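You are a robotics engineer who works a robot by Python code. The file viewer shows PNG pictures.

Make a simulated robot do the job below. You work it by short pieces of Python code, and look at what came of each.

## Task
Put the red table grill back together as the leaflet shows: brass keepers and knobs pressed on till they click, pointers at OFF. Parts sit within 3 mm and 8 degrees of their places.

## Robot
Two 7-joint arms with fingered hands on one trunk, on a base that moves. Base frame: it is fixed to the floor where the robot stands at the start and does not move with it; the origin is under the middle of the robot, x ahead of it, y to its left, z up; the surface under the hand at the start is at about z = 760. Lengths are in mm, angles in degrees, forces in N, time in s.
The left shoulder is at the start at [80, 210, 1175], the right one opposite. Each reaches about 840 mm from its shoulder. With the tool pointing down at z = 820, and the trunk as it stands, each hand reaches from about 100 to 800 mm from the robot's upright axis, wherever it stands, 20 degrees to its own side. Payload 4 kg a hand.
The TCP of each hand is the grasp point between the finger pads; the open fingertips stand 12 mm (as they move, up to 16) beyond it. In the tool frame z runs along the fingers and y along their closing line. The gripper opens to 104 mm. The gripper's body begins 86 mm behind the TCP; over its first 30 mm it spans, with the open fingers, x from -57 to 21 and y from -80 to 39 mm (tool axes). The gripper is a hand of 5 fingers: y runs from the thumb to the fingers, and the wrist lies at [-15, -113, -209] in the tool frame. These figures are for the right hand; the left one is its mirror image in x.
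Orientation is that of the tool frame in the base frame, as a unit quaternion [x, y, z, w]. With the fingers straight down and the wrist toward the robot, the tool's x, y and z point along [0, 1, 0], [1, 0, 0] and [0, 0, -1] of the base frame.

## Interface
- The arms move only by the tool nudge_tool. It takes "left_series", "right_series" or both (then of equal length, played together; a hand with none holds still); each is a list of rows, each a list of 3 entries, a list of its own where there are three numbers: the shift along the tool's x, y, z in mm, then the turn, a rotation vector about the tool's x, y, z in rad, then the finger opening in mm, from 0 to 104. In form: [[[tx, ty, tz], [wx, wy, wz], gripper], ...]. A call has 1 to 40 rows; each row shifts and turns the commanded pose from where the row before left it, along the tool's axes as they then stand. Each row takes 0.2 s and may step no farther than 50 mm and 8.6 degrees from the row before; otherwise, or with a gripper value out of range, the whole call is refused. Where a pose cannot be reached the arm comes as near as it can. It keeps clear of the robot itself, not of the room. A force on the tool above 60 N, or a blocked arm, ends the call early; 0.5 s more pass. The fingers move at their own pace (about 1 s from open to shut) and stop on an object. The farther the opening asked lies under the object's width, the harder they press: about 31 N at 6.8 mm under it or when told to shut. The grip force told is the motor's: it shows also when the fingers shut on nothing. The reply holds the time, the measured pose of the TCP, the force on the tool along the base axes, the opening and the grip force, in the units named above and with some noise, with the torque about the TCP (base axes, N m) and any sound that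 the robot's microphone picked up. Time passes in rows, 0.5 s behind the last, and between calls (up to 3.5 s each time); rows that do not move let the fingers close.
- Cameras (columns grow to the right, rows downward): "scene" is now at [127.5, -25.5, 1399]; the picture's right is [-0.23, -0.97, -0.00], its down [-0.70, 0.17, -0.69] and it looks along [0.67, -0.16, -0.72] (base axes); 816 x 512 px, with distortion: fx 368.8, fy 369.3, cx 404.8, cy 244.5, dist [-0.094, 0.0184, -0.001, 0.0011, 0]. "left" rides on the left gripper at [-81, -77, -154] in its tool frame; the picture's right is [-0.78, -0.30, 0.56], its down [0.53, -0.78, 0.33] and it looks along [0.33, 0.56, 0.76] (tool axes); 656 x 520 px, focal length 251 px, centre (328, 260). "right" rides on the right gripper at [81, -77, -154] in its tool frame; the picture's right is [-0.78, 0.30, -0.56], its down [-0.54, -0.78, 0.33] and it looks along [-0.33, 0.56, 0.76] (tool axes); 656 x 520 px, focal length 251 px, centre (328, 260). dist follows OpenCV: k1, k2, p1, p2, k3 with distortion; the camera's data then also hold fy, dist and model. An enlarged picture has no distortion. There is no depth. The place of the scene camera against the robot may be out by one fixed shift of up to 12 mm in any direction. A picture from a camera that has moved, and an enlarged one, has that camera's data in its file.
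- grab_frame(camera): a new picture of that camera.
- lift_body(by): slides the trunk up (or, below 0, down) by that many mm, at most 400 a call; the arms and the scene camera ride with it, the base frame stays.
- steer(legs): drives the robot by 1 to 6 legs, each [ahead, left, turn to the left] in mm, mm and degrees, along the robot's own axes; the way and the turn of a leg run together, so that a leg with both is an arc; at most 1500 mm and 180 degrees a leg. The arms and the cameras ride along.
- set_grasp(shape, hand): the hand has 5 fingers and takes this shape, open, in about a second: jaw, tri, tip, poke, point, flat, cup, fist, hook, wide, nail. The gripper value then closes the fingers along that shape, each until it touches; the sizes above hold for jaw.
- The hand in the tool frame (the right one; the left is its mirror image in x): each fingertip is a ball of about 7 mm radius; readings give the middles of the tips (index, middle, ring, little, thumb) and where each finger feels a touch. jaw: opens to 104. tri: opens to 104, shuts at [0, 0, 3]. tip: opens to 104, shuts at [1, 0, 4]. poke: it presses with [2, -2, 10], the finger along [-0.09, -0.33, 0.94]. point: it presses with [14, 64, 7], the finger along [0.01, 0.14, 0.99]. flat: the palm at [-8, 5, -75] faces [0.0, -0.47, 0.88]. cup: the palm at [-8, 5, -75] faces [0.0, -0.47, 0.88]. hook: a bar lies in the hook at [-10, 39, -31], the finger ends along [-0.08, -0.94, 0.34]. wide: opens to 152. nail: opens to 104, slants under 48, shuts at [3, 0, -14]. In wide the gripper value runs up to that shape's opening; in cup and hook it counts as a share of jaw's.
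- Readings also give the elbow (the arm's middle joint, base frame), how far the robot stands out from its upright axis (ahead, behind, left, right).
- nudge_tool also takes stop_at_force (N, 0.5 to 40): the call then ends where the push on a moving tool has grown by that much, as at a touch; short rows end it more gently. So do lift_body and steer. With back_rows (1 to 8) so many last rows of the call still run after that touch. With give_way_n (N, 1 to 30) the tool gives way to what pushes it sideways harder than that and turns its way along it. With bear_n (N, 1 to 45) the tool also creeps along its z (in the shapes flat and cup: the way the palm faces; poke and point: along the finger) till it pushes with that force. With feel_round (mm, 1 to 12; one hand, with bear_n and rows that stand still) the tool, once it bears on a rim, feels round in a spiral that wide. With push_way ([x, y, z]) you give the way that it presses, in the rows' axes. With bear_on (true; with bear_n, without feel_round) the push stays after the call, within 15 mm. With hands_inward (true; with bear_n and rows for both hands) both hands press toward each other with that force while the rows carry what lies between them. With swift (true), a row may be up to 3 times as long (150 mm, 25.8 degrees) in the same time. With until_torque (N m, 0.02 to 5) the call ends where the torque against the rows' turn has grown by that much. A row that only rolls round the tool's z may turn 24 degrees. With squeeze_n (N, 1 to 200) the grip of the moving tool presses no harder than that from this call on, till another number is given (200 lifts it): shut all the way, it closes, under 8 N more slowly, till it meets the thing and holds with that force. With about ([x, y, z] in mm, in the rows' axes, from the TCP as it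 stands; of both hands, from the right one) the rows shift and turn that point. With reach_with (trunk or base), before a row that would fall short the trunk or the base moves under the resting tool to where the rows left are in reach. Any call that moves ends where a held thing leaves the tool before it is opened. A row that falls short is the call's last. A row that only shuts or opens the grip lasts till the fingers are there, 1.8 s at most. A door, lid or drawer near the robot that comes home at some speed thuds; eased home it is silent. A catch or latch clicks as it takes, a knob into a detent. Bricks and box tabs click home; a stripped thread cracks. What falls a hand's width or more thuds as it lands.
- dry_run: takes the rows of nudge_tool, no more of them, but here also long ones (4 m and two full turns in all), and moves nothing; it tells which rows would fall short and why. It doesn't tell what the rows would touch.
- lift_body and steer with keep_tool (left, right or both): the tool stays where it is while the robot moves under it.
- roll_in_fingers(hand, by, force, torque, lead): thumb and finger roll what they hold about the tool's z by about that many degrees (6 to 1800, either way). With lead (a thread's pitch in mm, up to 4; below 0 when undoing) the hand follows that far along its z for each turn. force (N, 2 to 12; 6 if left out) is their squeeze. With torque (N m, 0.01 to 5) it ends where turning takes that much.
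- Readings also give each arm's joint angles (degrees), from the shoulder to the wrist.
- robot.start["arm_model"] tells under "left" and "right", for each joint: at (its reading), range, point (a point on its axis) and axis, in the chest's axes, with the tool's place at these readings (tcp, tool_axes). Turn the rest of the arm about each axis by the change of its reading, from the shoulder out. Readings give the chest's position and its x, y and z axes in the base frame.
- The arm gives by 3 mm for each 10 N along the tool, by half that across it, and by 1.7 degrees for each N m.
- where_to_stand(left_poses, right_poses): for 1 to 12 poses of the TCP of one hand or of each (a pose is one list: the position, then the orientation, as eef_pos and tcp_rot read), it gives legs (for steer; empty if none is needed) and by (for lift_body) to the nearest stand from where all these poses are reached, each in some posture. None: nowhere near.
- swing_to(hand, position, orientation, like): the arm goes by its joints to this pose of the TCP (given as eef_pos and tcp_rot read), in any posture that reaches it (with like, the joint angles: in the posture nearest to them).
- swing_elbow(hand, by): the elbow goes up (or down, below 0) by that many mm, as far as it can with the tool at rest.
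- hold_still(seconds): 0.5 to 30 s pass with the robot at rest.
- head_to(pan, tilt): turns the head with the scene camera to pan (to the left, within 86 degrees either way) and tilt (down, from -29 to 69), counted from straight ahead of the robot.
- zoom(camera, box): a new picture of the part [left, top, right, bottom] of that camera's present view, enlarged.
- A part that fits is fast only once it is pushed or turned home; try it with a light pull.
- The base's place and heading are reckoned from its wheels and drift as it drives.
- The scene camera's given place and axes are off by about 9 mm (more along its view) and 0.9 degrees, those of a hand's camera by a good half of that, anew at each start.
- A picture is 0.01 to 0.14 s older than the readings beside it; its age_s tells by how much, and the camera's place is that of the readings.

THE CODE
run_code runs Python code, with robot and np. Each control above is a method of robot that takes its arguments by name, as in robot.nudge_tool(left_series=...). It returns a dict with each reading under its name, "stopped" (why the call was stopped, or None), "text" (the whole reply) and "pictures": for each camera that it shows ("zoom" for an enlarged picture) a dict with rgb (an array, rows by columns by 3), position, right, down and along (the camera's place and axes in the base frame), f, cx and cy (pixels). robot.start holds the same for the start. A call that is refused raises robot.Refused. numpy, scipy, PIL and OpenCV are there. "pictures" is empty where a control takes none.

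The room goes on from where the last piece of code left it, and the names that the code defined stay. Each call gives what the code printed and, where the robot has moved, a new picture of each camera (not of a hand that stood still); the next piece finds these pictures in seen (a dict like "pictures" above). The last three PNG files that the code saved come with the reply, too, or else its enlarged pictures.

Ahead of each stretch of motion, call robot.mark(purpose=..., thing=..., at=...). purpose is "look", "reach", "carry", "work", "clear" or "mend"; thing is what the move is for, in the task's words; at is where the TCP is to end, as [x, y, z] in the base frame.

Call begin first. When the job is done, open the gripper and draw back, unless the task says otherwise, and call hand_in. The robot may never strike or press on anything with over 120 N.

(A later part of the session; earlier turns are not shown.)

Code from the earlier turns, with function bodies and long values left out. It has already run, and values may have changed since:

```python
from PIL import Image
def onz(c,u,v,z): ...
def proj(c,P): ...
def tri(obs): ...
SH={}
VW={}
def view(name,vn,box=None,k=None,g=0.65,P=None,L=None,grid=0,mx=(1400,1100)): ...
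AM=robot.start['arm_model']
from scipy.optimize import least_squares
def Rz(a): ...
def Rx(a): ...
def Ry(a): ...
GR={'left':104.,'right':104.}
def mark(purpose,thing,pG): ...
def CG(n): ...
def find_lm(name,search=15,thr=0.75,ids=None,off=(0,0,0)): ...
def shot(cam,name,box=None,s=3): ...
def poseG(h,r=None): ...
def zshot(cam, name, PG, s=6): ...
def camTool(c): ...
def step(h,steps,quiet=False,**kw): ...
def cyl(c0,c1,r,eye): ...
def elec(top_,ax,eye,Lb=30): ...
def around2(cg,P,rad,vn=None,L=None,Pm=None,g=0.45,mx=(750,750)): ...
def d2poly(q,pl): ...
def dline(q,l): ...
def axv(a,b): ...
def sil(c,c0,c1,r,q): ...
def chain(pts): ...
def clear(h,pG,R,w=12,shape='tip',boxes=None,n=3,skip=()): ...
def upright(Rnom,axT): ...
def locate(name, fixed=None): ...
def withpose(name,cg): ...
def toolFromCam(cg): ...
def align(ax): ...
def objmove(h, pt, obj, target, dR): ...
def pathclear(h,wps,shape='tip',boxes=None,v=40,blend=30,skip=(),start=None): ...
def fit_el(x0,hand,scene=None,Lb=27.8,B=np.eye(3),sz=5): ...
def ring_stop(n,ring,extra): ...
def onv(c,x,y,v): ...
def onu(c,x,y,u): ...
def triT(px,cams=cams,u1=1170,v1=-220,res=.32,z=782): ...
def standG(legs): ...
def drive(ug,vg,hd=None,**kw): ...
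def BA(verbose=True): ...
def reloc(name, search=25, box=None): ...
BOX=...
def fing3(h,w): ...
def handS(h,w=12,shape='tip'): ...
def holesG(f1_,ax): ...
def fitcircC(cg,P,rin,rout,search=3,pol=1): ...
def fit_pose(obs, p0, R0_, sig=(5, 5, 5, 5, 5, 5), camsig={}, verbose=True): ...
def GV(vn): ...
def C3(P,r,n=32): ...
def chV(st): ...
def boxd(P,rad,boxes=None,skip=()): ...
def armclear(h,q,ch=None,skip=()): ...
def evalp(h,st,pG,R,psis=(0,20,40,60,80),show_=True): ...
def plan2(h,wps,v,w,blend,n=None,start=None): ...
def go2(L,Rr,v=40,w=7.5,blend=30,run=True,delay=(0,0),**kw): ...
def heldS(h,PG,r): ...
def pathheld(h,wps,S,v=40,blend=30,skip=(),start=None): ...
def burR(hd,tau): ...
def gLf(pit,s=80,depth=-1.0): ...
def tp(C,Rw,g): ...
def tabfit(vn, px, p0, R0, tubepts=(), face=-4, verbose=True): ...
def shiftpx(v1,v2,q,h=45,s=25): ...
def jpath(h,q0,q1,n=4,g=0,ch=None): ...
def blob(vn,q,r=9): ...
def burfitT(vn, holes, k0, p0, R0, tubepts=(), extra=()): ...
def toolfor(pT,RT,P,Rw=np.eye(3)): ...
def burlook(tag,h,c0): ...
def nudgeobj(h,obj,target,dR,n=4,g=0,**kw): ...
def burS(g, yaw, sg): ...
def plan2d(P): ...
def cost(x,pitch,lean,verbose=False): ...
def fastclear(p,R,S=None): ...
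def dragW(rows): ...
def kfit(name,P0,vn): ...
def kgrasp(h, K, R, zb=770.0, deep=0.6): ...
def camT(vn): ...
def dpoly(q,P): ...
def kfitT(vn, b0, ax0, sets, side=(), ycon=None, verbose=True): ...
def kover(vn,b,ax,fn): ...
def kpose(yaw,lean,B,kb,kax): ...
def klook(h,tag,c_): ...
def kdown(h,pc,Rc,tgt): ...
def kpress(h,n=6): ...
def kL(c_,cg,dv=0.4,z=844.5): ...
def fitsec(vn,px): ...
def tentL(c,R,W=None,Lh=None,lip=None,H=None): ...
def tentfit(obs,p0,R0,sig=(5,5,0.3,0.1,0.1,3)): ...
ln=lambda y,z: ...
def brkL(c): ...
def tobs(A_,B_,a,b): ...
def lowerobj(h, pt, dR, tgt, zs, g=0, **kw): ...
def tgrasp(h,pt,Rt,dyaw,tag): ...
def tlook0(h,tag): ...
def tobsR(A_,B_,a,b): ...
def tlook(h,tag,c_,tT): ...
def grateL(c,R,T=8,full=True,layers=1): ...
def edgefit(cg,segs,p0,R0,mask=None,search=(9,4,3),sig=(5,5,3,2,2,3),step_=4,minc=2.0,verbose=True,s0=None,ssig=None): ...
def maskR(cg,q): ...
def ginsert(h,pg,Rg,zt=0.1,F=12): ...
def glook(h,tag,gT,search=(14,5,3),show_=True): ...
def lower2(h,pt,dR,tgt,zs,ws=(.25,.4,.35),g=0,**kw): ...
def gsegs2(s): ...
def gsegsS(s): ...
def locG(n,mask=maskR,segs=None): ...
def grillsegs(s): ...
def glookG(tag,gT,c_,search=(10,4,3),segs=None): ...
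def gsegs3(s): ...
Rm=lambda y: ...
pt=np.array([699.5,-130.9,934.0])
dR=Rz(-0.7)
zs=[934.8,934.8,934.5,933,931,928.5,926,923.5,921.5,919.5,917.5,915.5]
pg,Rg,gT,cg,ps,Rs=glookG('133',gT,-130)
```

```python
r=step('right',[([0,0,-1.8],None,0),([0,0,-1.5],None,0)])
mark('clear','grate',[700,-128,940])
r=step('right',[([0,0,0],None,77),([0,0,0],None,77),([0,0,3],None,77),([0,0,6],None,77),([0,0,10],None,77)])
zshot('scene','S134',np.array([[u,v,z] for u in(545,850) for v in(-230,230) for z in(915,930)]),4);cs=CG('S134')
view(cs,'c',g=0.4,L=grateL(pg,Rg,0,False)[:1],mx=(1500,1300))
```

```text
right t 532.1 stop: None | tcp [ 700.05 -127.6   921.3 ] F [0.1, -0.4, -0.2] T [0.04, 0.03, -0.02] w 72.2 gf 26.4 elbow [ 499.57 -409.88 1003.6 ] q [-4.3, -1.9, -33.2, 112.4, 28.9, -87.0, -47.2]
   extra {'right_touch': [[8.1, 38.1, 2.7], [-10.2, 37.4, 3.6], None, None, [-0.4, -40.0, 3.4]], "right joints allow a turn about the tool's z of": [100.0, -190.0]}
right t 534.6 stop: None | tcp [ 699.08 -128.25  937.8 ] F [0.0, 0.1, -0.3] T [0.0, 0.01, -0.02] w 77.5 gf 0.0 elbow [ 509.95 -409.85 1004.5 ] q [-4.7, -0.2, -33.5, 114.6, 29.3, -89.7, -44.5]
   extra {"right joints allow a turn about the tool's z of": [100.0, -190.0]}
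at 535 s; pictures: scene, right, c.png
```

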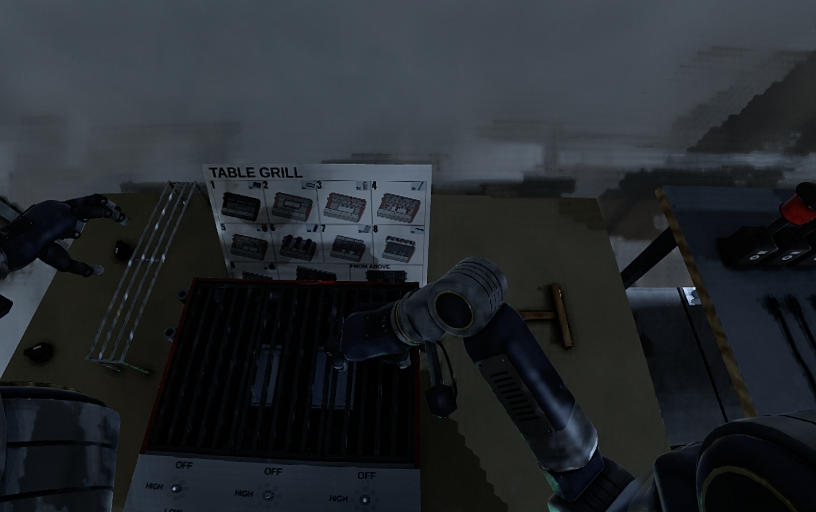

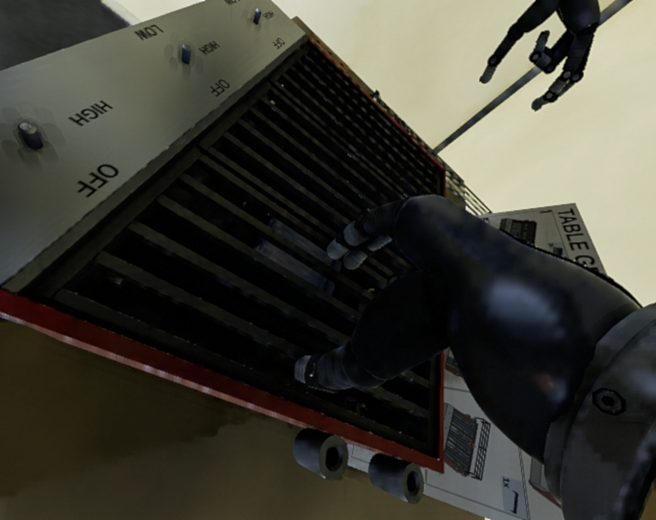

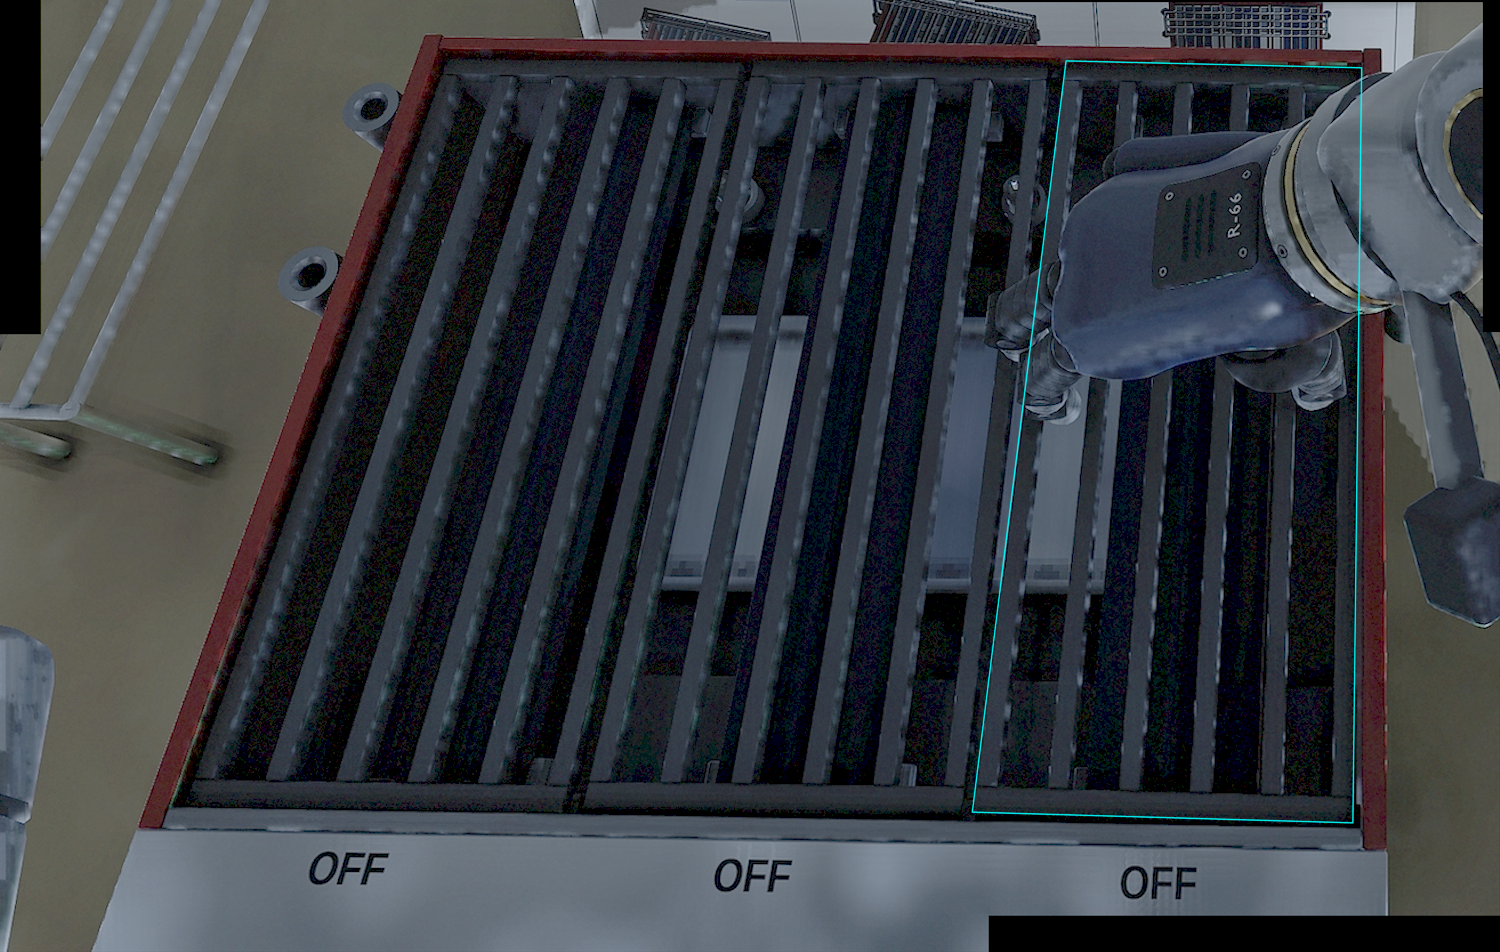

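```python
BOX['g-130']=([562,-194,911],[836,-66,921.5])
shot('left','L135',None,3);find_lm('L135',search=12);locate('L135')
view(CG('L135'),'a',g=0.6,mx=(1500,1200))
zshot('scene','S135',np.array([[u,v,z] for u in(680,1150) for v in(310,430) for z in(760,870)]),6)
view(CG('S135'),'b',g=0.45,mx=(1300,1500))
print(list(SH.keys())[:60])
```

```text
locate L135 37 pts, shift [-1.57 -0.33  0.22  0.   -0.08 -0.07] med res 0.22 max 2.6
['L0', 'R0', 'S0', 'L1', 'L1leaf', 'R1', 'L2', 'S2', 'L3', 'S3', 'S3h', 'L4', 'L5', 'S5', 'L6', 'L7', 'S7', 'L8', 'S8h', 'L8z', 'L8w', 'L9z', 'S9z', 'L10z', 'L11z', 'S11z', 'L12z', 'L12', 'L13z', 'L14z', 'S14z', 'L15z', 'L16z', 'S16z', 'L17', 'L17z', 'L18z', 'L18', 'L18y', 'L19z', 'L20z', 'L21z', 'L22z', 'L22', 'L23z', 'L23b', 'L24z', 'L25z', 'L26z', 'S26z', 'L27z', 'S27z', 'L28z', 'L28', 'L29z', 'L30z', 'S30z', 'L31z', 'S31z', 'L32z']
at 535 s; pictures: a.png, b.png
```

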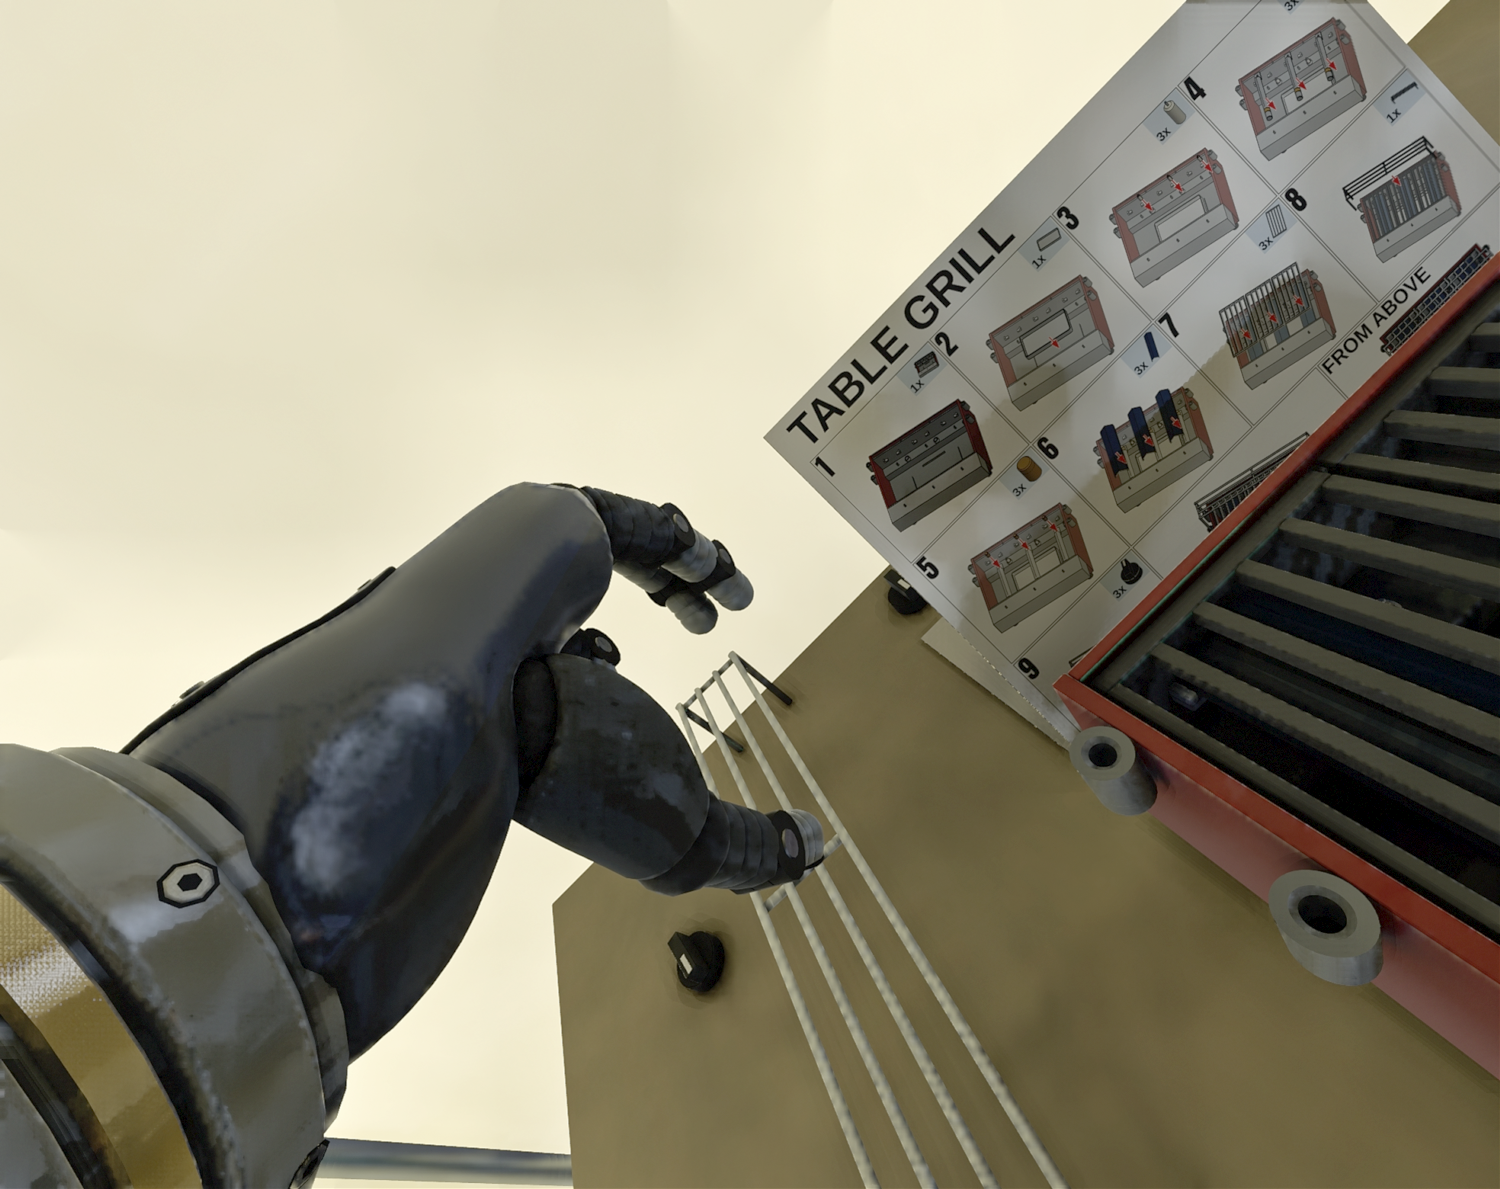

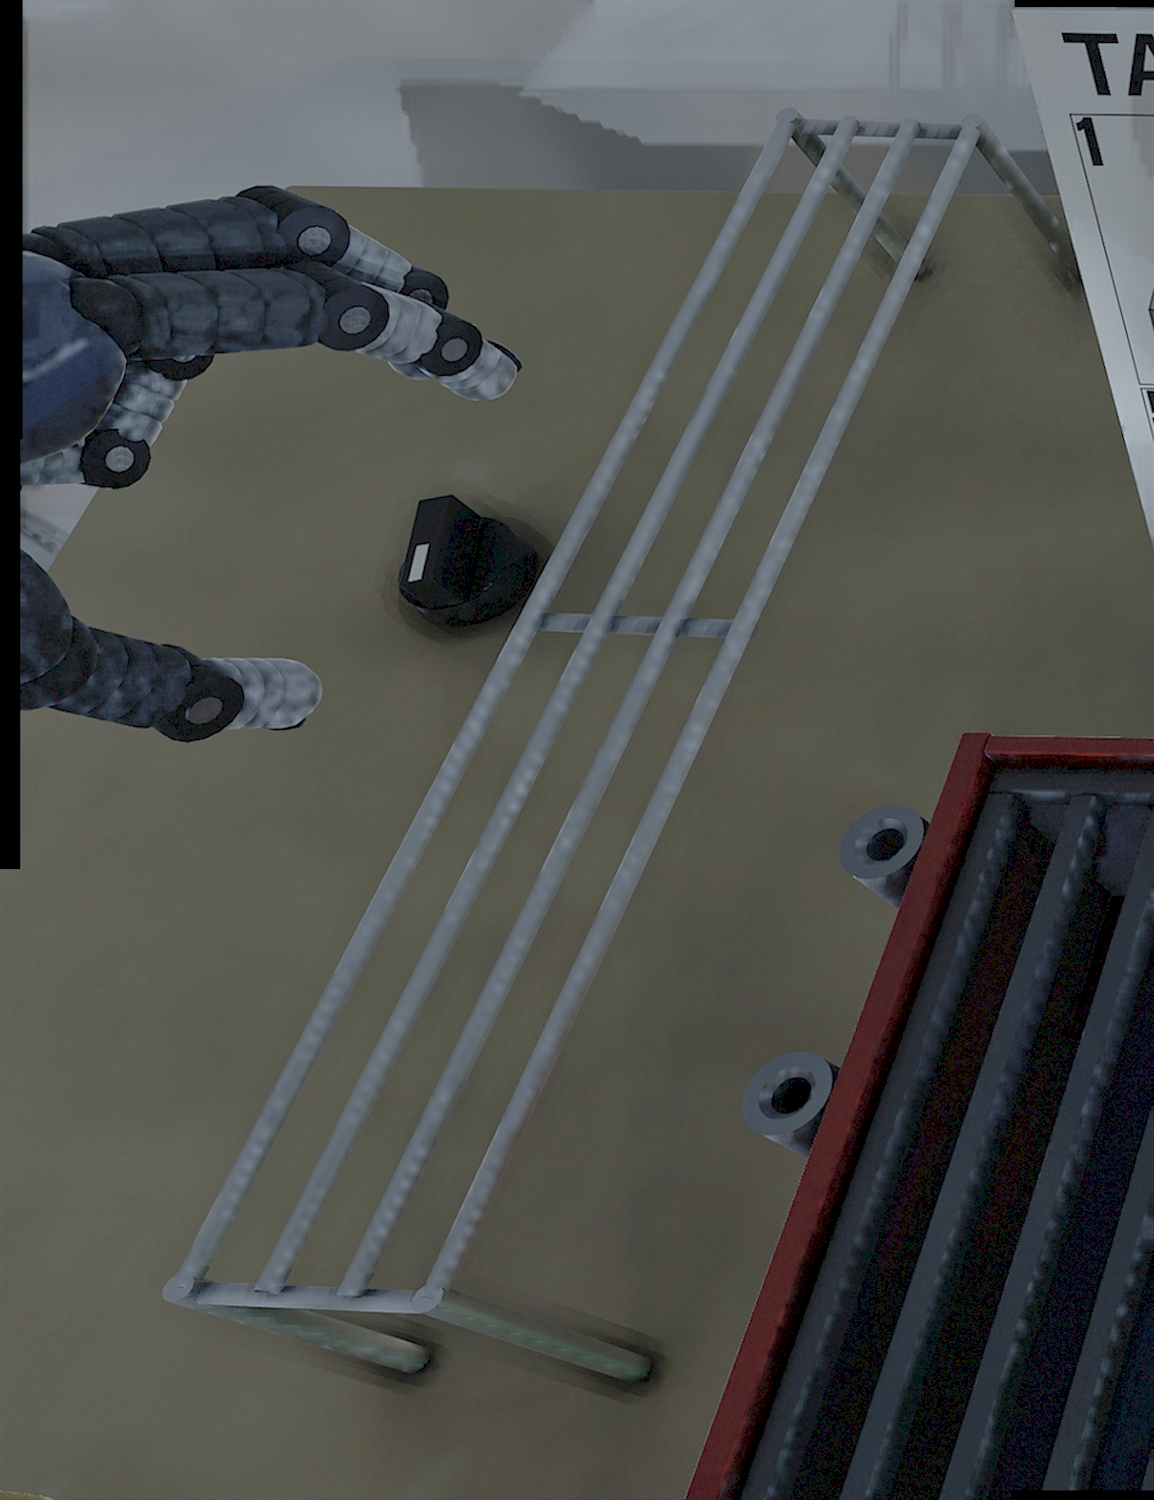

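```python
a,b=VW['a'],VW['b']
for nm,pa,pb in [('farR top',(733,656),(972,122)),('farL top',(680,707),(787,116)),('farL bot',(741,749),(920,270)),('midR',(843,838),(742,629))]:
    print(nm,tri([(a,*pa),(b,*pb)]))
for nm,p in [('nl',(415,1358)),('nr',(635,1366)),('fl',(920,270))]: print(nm,onz(b,*p,762))
for nm,p in [('nl',(179,1293)),('nr',(427,1301)),('fl',(787,116)),('fr',(972,122)),('ml',(530,621)),('mr',(742,629))]: print(nm,onz(b,*p,854))
zshot('left','L135z',np.array([[1128,330,854],[1128,400,854],[1128,330,760],[1128,400,760]]),6)
view(CG('L135z'),'c',g=0.6,mx=(1000,1000))
zshot('scene','S135n',np.array([[700,330,854],[700,420,854],[700,330,760],[700,420,760]]),6)
view(CG('S135n'),'d',g=0.45,mx=(1400,1000))
```

```text
farR top (array([1130.1 ,  329.71,  852.15]), [0.9, 0.9])
farL top (array([1130.89,  398.86,  853.65]), [0.7, 0.7])
farL bot (array([1132.61,  398.99,  759.73]), [0.4, 0.4])
midR (array([915.08, 337.73, 848.34]), [0.6, 0.6])
nl [703.74 410.71 762.  ]
nr [702.36 341.49 762.  ]
fl [1130.46  396.86  762.  ]
nl [702.01 410.12 854.  ]
nr [700.88 340.8  854.  ]
fl [1131.31  399.35  854.  ]
fr [1129.44  329.15  854.  ]
ml [914.52 403.54 854.  ]
mr [912.61 333.63 854.  ]
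at 535 s; pictures: c.png, d.png
```

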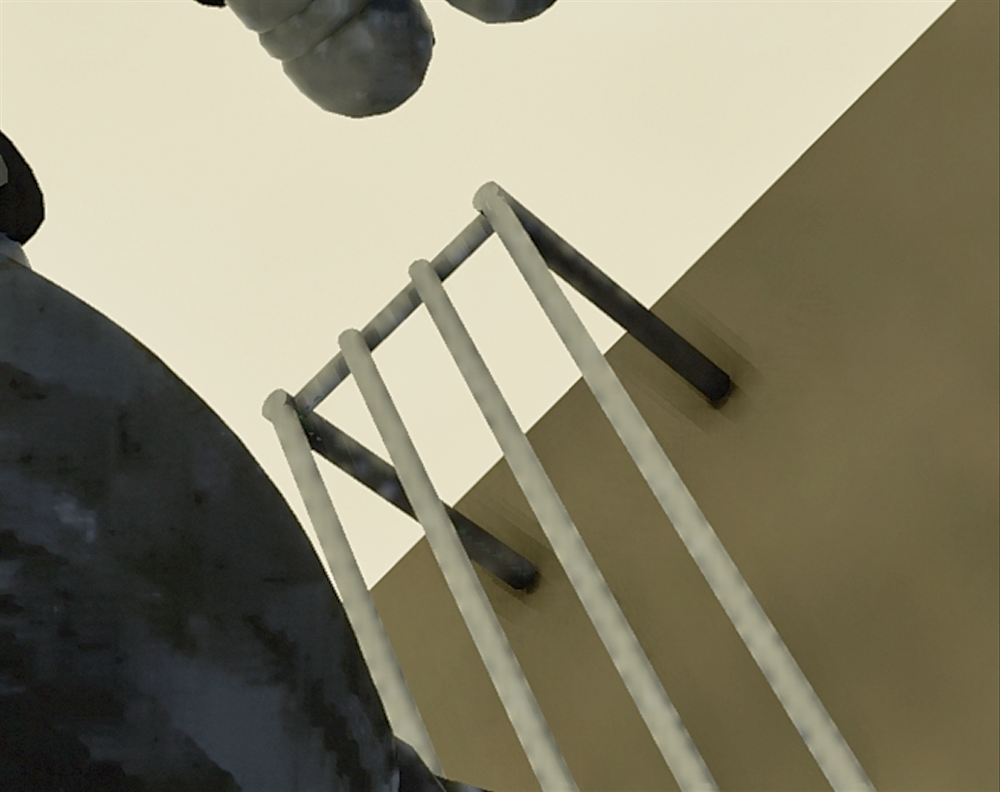

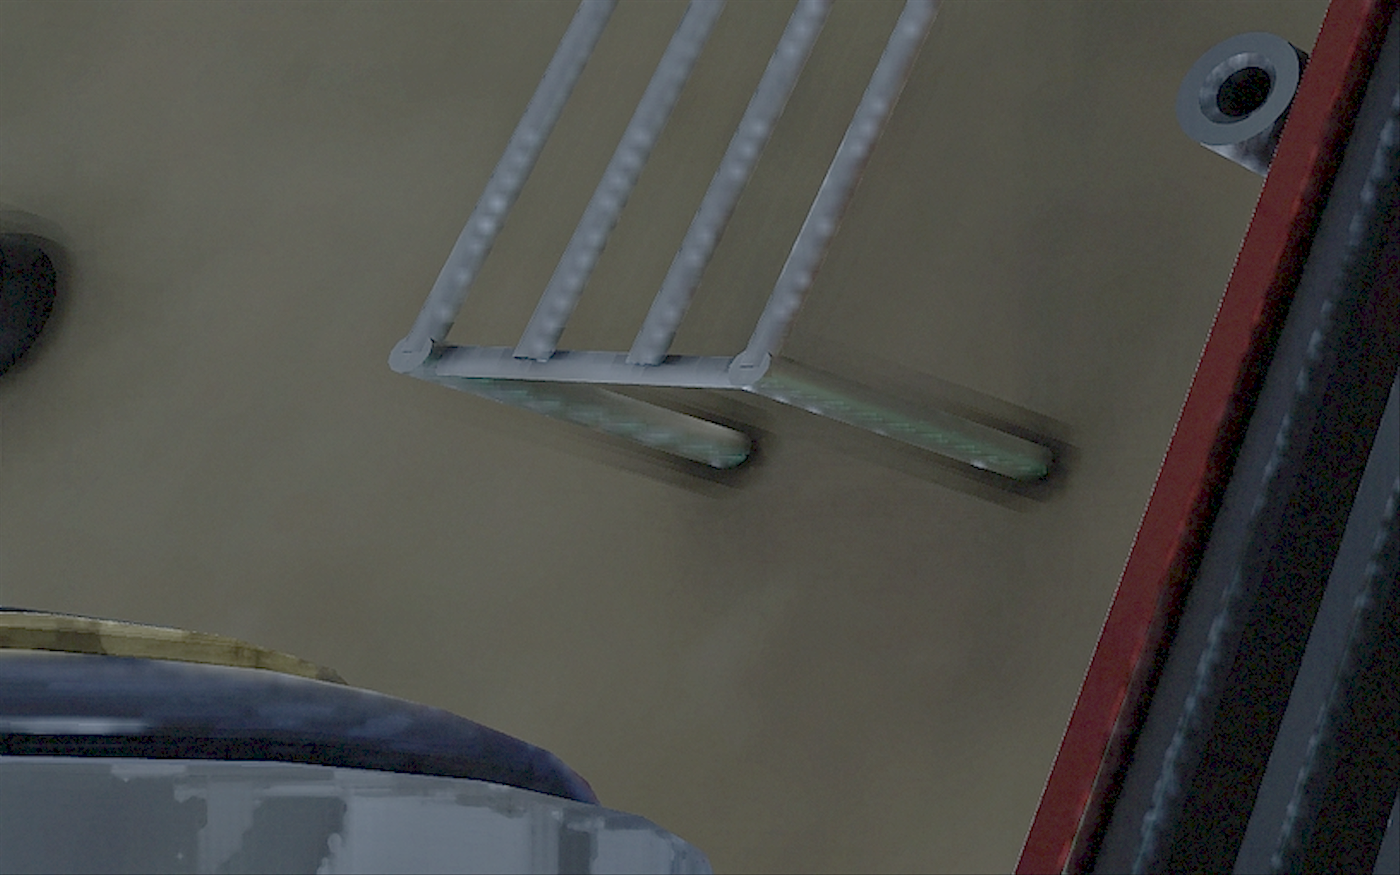

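```python
print(AM['left']['range'],AM['right']['range'])
zshot('scene','S135k2',np.array([[981+a,511+b,z] for a in(-35,35) for b in(-35,35) for z in(760,795)]),6)
zshot('scene','S135k1',np.array([[727+a,603+b,z] for a in(-35,35) for b in(-35,35) for z in(760,795)]),6)
zshot('left','L135k2',np.array([[981+a,511+b,z] for a in(-35,35) for b in(-35,35) for z in(760,795)]),6)
zshot('right','R135s',np.array([[516,-130,936]]),6)
zshot('right','R135h',np.array([[840,292,1040],[800,292,1100],[900,292,1100]]),6)
def crop(cg,P,r,vn,g=0.45,k=None,sz=600,**kw):
    q=proj(cg,np.array([P],float))[0];d=(np.array(P)-cg['position'])@cg['along'];rp=r*cg['f']/d
    return view(cg,vn,box=[int(q[0]-rp),int(q[1]-rp),int(q[0]+rp),int(q[1]+rp)],g=g,mx=(sz,sz),**kw)
ims=[crop(CG('S135k2'),[981,511,775],40,'k2s')['img'],crop(CG('S135k1'),[727,603,775],40,'k1s')['img'],crop(CG('L135k2'),[981,511,775],40,'k2l')['img']]
def hcat(ims,fn):
    H=max(i.shape[0] for i in ims);o=np.hstack([np.pad(i,((0,H-i.shape[0]),(0,0),(0,0))) for i in ims]);Image.fromarray(o).save(fn+'.png')
im2=[crop(CG('R135s'),[516,-130,932],14,'st')['img'],crop(CG('R135h'),[840,292,1060],110,'hd',g=0.6,sz=900)['img']]
hcat(ims,'a');hcat(im2,'b')
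view('L1leaf','c',g=0.7,mx=(1500,1300))
```

```text
[[-107.0, 107.0], [-66.0, 124.0], [-147.0, 147.0], [2.0, 147.0], [-164.0, 164.0], [-115.0, 115.0], [-172.0, 172.0]] [[-107.0, 107.0], [-66.0, 124.0], [-147.0, 147.0], [2.0, 147.0], [-164.0, 164.0], [-115.0, 115.0], [-172.0, 172.0]]
at 535 s; pictures: a.png, b.png, c.png
```

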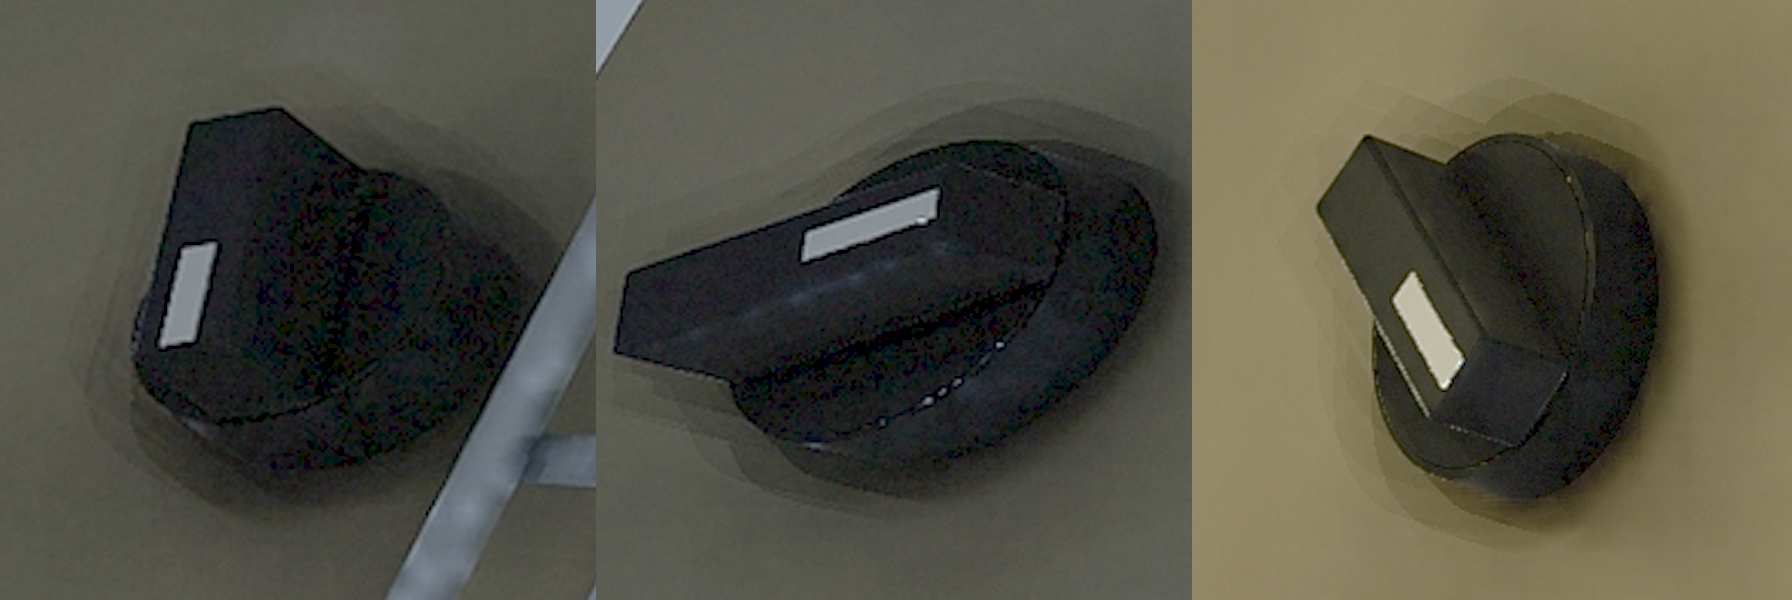

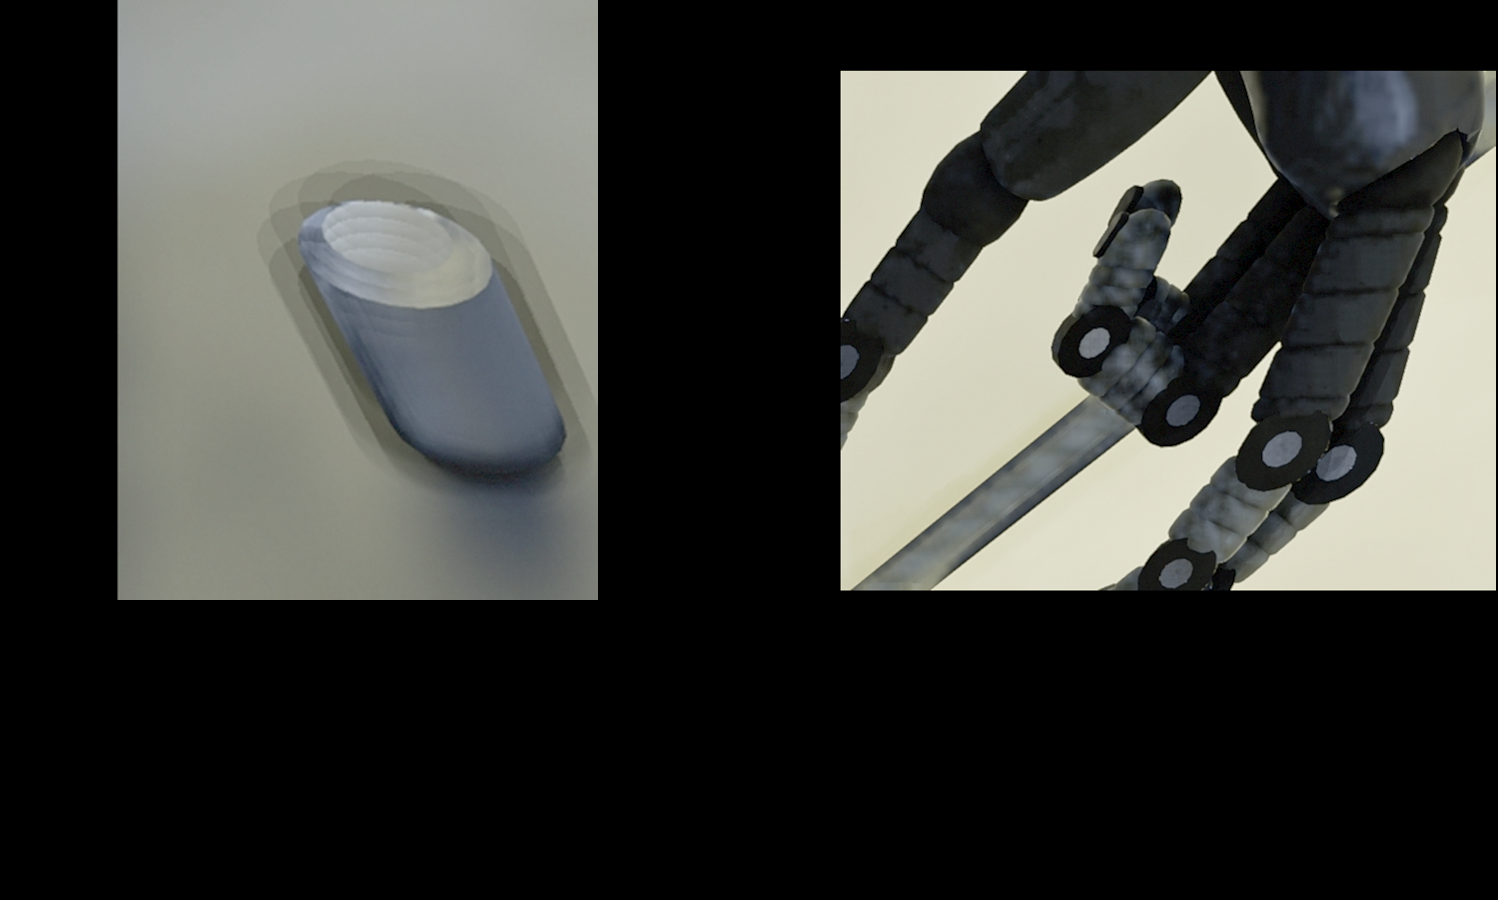

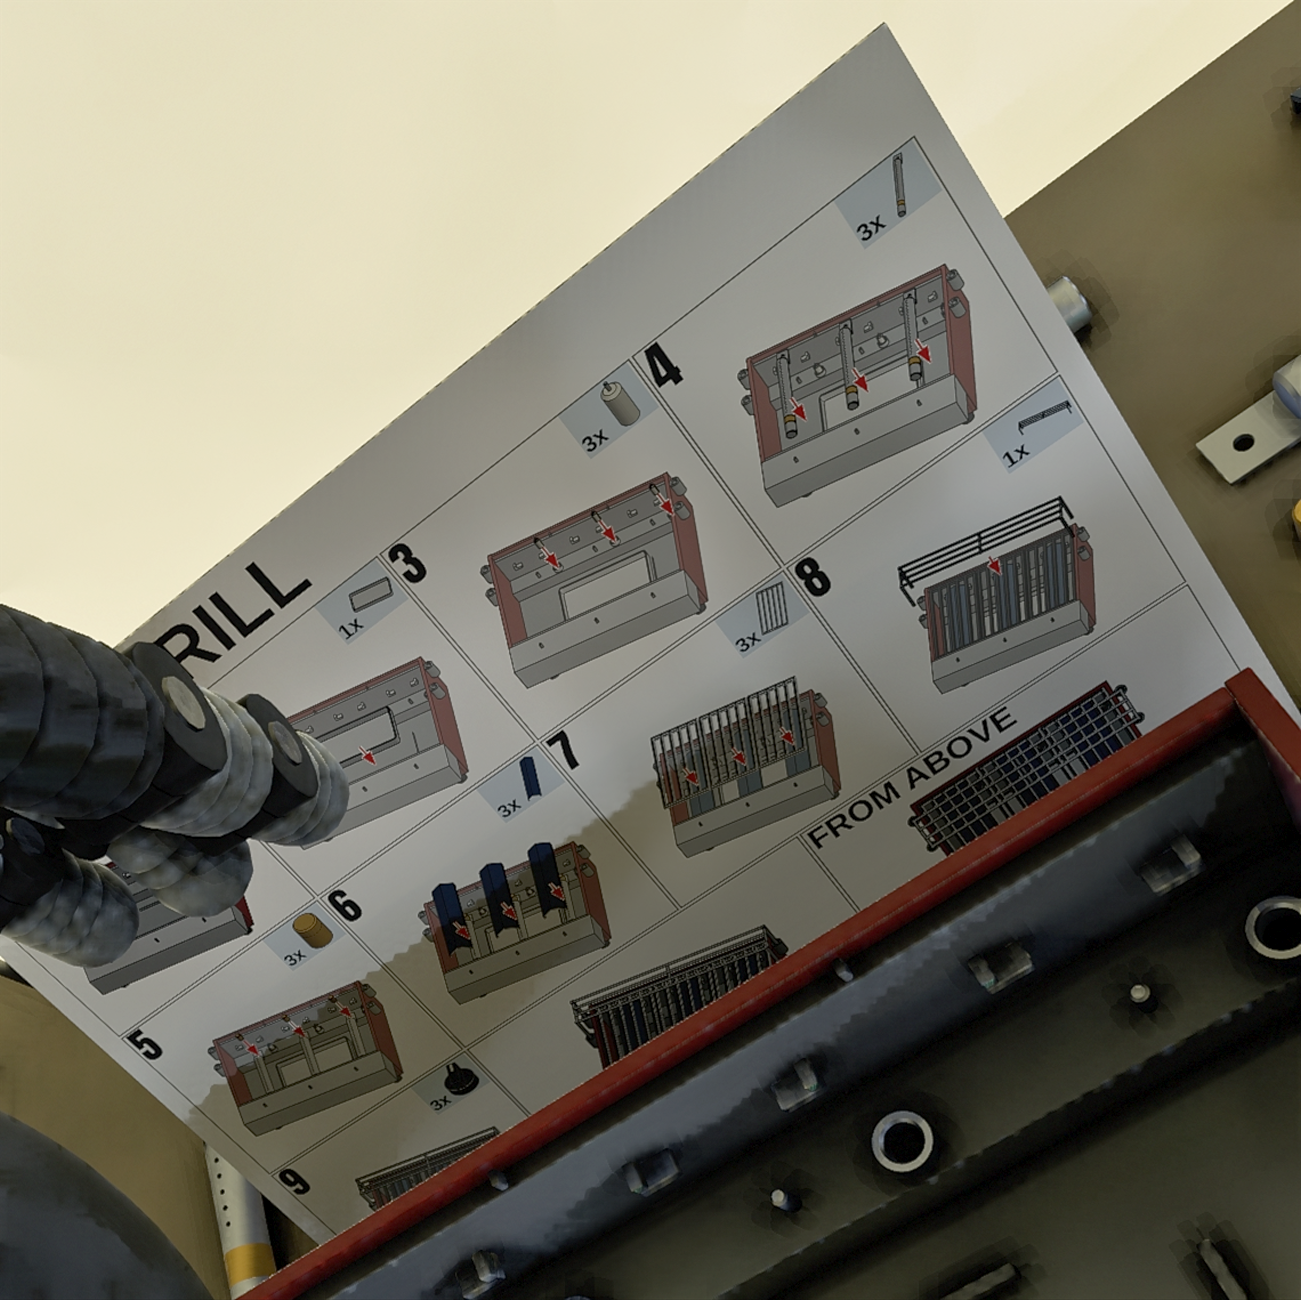

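```python
l,s2,s1=VW['k2l'],VW['k2s'],VW['k1s']
o=1192
prs={'ptr a':((1413-o,271),(217,241)),'ptr b':((1393-o,300),(181,245)),'ptr c':((1446-o,389),(159,348)),'ptr d':((1465-o,360),(194,343)),'fin fl':((1317-o,207),(191,125)),'fin fr':((1367-o,135),(277,107))}
for k,(pa,pb) in prs.items(): print(k,tri([(l,*pa),(s2,*pb)]))
def knobL(p,R,s,vis=None):
    Rk,hs,Lf,wf,hf=s[:5];t=np.linspace(0,2*np.pi,49);L=[]
    for z in(0,hs): L.append(np.c_[Rk*np.cos(t),Rk*np.sin(t),z+0*t])
    for z in(hs,hf): L.append(np.array([[a*Lf/2,b*wf/2,z] for a,b in[(1,1),(1,-1),(-1,-1),(-1,1),(1,1)]]))
    L.append(np.array([[x,y,hf+0.3] for x,y in[(s[5],s[7]),(s[5],-s[7]),(s[6],-s[7]),(s[6],s[7]),(s[5],s[7])]]))
    return [p+x@R.T for x in L]
# fit: knob 2 from left cam + scene
def mk(s):
    Rk,hs,Lf,wf,hf,x0,x1,hw=s
    return dict(fl=[-Lf/2,-wf/2,hf],fr=[-Lf/2,wf/2,hf],nl=[Lf/2,-wf/2,hf],nr=[Lf/2,wf/2,hf],nlb=[Lf/2,-wf/2,hs],nrb=[Lf/2,wf/2,hs],pa=[x0,hw,hf+.3],pb=[x0,-hw,hf+.3],pc=[x1,-hw,hf+.3],pd=[x1,hw,hf+.3])
ob=[(l,'fr',(1367-o,135)),(l,'fl',(1317-o,207)),(l,'nl',(1432-o,418)),(l,'nr',(1487-o,337)),(l,'nrb',(1567-o,374)),(l,'nlb',(1521-o,447)),(l,'pa',(1413-o,271)),(l,'pb',(1393-o,300)),(l,'pc',(1446-o,389)),(l,'pd',(1465-o,360)),
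    (s2,'fl',(191,125)),(s2,'fr',(277,107)),(s2,'pa',(217,241)),(s2,'pb',(181,245)),(s2,'pc',(159,348)),(s2,'pd',(194,343))]
rim=[(l,1,(1512-o,133)),(l,1,(1574-o,181)),(l,1,(1588-o,260)),(l,1,(1450-o,468)),(l,1,(1385-o,425)),(l,1,(1372-o,365)),(l,1,(1460-o,152)),(l,0,(1658-o,280)),(l,0,(1630-o,178)),(l,0,(1610-o,445)),(l,0,(1530-o,498))]
def f(x):
    p=np.array([x[0],x[1],760]);R=Rz(x[2]);s=x[3:11];M=mk(s);e=[]
    for c,k,q in ob:
        e+=list(proj(c,p+R@np.array(M[k])+(x[11:14] if c is s2 else 0))[0]-q)
    t=np.linspace(0,2*np.pi,721)
    for c,tp_,q in rim:
        e.append(np.linalg.norm(proj(c,p+np.c_[s[0]*np.cos(t),s[0]*np.sin(t),tp_*s[1]+0*t])-q,axis=1).min())
    return np.concatenate([e,x[11:14]*3])
so=least_squares(f,[981,511,180,19,14,36,11,30,2,15,2.5,0,0,0],loss='soft_l1',diff_step=1e-4,x_scale=1.0);print(so.x.round(2),np.abs(so.fun).round(0))
KS=so.x[3:11];k2=(np.array([so.x[0],so.x[1],760]),Rz(so.x[2]))
ims=[crop(CG('S135k2'),[981,511,775],40,'x',L=knobL(*k2,KS))['img'],crop(CG('L135k2'),[981,511,775],40,'x',L=knobL(*k2,KS))['img']]
for q in [(806,232),(802,262),(937,219),(938,188),(628,273),(616,351)]: print(onz(s1,q[0]-596,q[1],760+KS[4]))
hcat(ims,'a')
```

```text
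ptr a (array([980.64, 510.55, 791.26]), [0.1, 0.1])
ptr b (array([979.78, 514.79, 791.3 ]), [0.1, 0.1])
ptr c (array([963.89, 509.95, 792.14]), [0.1, 0.1])
ptr d (array([965.01, 506.18, 791.84]), [0.2, 0.2])
fin fl (array([998.7 , 522.33, 791.17]), [0.2, 0.2])
fin fr (array([1001.25,  511.58,  791.55]), [0.0, 0.0])
[983.2  513.62 193.82  19.59  14.23  37.2   10.99  30.09   2.25  17.95   2.09  -0.48   0.19  -0.01] [1. 0. 0. 0. 1. 0. 1. 4. 0. 5. 5. 2. 1. 2. 1. 2. 1. 1. 0. 0. 2. 2. 0. 0. 0. 0. 2. 2. 0. 0. 0. 1. 2. 1. 2. 7. 1. 1. 0. 2. 8. 1. 1. 1. 1. 0.]
[732.24 603.96 790.09]
[728.37 602.15 790.09]
[734.17 587.71 790.09]
[738.19 589.96 790.09]
[726.63 624.1  790.09]
[716.71 619.5  790.09]
at 535 s; pictures: x.png, a.png
```

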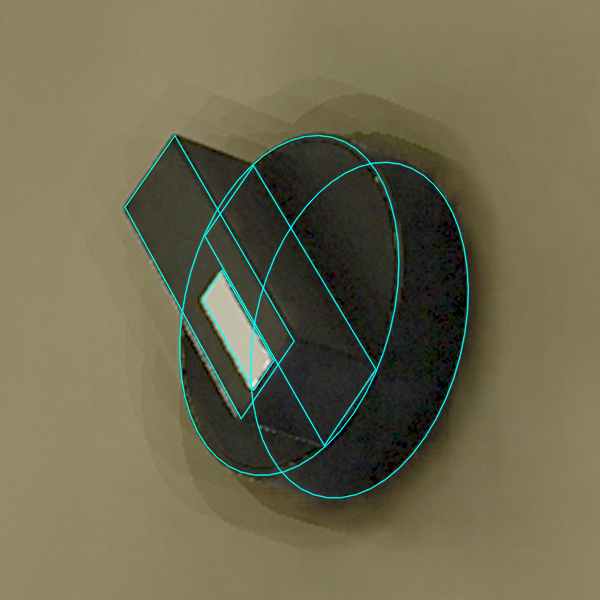

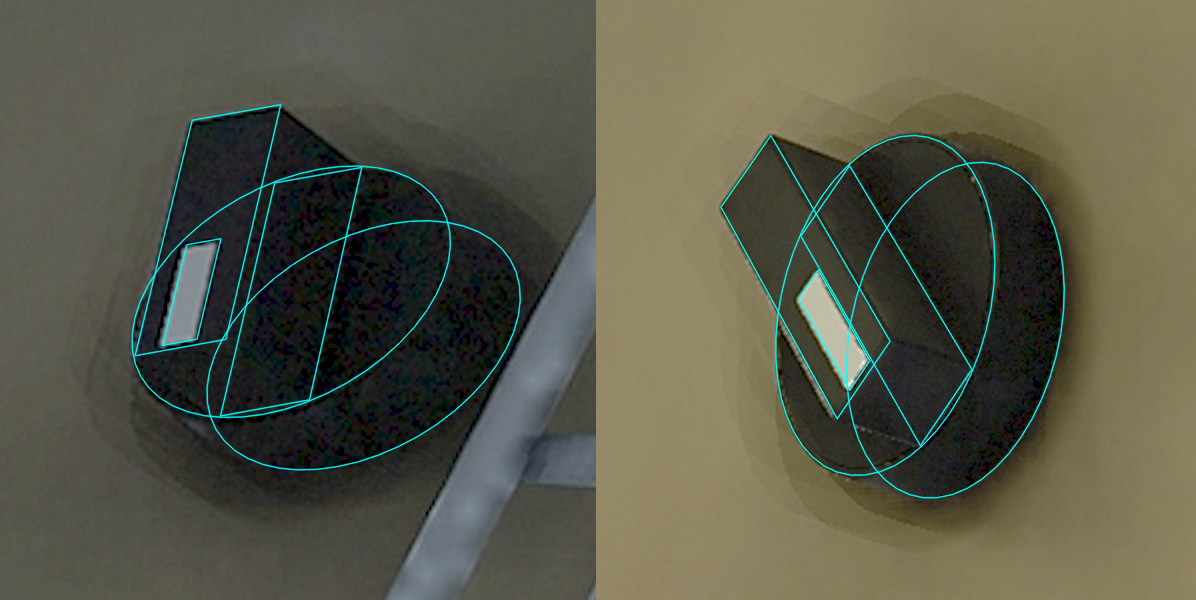

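```python
for k,vv in BOX.items(): print(k,np.round(vv[0]).tolist(),np.round(vv[1]).tolist(),end=' | ')
zshot('left','L135k3',np.array([[1110+a,170+b,z] for a in(-35,35) for b in(-35,35) for z in(760,795)]),6)
k3=(np.array([1111,170,760.]),Rz(180))
ims=[crop(CG(n),[1110,170,775],45,'k3'+n,L=knobL(*k3,KS))['img'] for n in('L135k3','L104k','L105')]
hcat(ims,'a')
```

```text
back [828.0, -203.0, 760.0] [842, 203, 914] | back2 [834, -203, 760] [842, 203, 926] | wallR [553.0, -202.0, 760.0] [842, -195, 926] | wallL [553, 195, 760] [842.0, 202.0, 926.0] | ledge [788, -195, 760] [829.0, 195.0, 840.0] | fledge [560, -195, 760] [610.0, 195.0, 840.0] | front [478, -203, 760] [567, 203, 926] | tray [643, -100, 760] [753, 100, 834] | table [425, -680, 720] [1173, 680, 760] | brk130_1 [818.0, 150.0, 874.0] [829, 165, 885] | fbrk130_1 [567.0, 150.0, 874.0] [578, 165, 885] | brk130_-1 [818.0, 95.0, 874.0] [829, 110, 885] | fbrk130_-1 [567.0, 95.0, 874.0] [578, 110, 885] | ring130 [791, 77, 840] [809, 96, 851] | el130 [794, 80, 840] [806.0, 92.0, 873.0] | stem130 [513, 127, 925] [519, 133, 937] | brk0_1 [818.0, 20.0, 874.0] [829, 35, 885] | fbrk0_1 [567.0, 20.0, 874.0] [578, 35, 885] | brk0_-1 [818.0, -35.0, 874.0] [829, -20, 885] | fbrk0_-1 [567.0, -35.0, 874.0] [578, -20, 885] | ring0 [791, -53, 840] [809, -34, 851] | el0 [794, -50, 840] [806.0, -38.0, 873.0] | stem0 [513, -3, 925] [519, 3, 937] | brk-130_1 [818.0, -110.0, 874.0] [829, -95, 885] | fbrk-130_1 [567.0, -110.0, 874.0] [578, -95, 885] | brk-130_-1 [818.0, -165.0, 874.0] [829, -150, 885] | fbrk-130_-1 [567.0, -165.0, 874.0] [578, -150, 885] | ring-130 [791, -183, 840] [809, -164, 851] | el-130 [794, -180, 840] [806.0, -168.0, 873.0] | stem-130 [513, -133, 925] [519, -127, 937] | sock738_1 [727, 203, 890] [749.0, 224.0, 926.0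] | sock808_1 [797, 203, 890] [819.0, 224.0, 926.0] | sock738_-1 [727, -224, 890] [749.0, -203.0, 926.0] | sock808_-1 [797, -224, 890] [819.0, -203.0, 926.0] | leaf00 [866.0, -224.0, 760.0] [877.0, 200.0, 770.0] | leaf01 [871.0, -224.0, 770.0] [882.0, 200.0, 780.0] | leaf02 [877.0, -224.0, 780.0] [888.0, 200.0, 790.0] | leaf03 [883.0, -224.0, 790.0] [894.0, 200.0, 800.0] | leaf04 [889.0, -224.0, 800.0] [900.0, 200.0, 810.0] | leaf05 [895.0, -224.0, 810.0] [906.0, 200.0, 820.0] | leaf06 [901.0, -224.0, 820.0] [912.0, 200.0, 830.0] | leaf07 [907.0, -224.0, 830.0] [918.0, 200.0, 840.0] | leaf08 [912.0, -224.0, 840.0] [923.0, 200.0, 850.0] | leaf09 [918.0, -224.0, 850.0] [929.0, 200.0, 860.0] | leaf10 [924.0, -224.0, 860.0] [935.0, 200.0, 870.0] | leaf11 [930.0, -224.0, 870.0] [941.0, 200.0, 880.0] | leaf12 [936.0, -224.0, 880.0] [947.0, 200.0, 890.0] | leaf13 [942.0, -224.0, 890.0] [953.0, 200.0, 900.0] | leaf14 [948.0, -224.0, 900.0] [959.0, 200.0, 910.0] | leaf15 [953.0, -224.0, 910.0] [964.0, 200.0, 920.0] | leaf16 [959.0, -224.0, 920.0] [970.0, 200.0, 930.0] | leaf17 [965.0, -224.0, 930.0] [976.0, 200.0, 940.0] | leaf18 [971.0, -224.0, 940.0] [982.0, 200.0, 950.0] | leaf19 [977.0, -224.0, 950.0] [988.0, 200.0, 960.0] | leaf20 [983.0, -224.0, 960.0] [994.0, 200.0, 970.0] | leaf21 [988.0, -224.0, 970.0] [999.0, 200.0, 980.0] | leaf22 [994.0, -224.0, 980.0] [1005.0, 200.0, 990.0] | leaf23 [1000.0, -224.0, 990.0] [1011.0, 200.0, 1000.0] | leaf24 [1006.0, -224.0, 1000.0] [1017.0, 200.0, 1010.0] | leaf25 [1012.0, -224.0, 1010.0] [1023.0, 200.0, 1020.0] | leaf26 [1018.0, -224.0, 1020.0] [1029.0, 200.0, 1027.0] | leafbase [868, -227, 760] [1064, 200, 764] | rack [697, 322, 845] [1135, 415, 856] | grates [770, -530, 760] [915, -330, 771] | bur130 [583, 119, 840] [784, 141, 863]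 | bur0 [583, -11, 840] [784, 11, 863] | bur-130 [583, -141, 840] [784, -119, 863] | tab130 [778, 118, 840] [816.0, 142.0, 844.0] | tab0 [778, -12, 840] [816.0, 12.0, 844.0] | tab-130 [778, -142, 840] [816.0, -118.0, 844.0] | k-130 [796, -137, 844] [810.0, -123.0, 862.0] | k0 [796, -7, 844] [810.0, 8.0, 862.0] | k130 [796, 123, 844] [810.0, 138.0, 862.0] | tent130 [569, 100, 877] [827, 160, 905] | tent0 [569, -30, 877] [827, 30, 905] | tent-130 [569, -160, 877] [827, -100, 905] | g130 [562, 68, 911] [834.0, 193.0, 920.0] | g0 [562, -63, 911] [834, 63, 921] | g-130 [562, -194, 911] [836.0, -66.0, 922.0] |
at 535 s; pictures: k3L104k.png, k3L105.png, a.png
```

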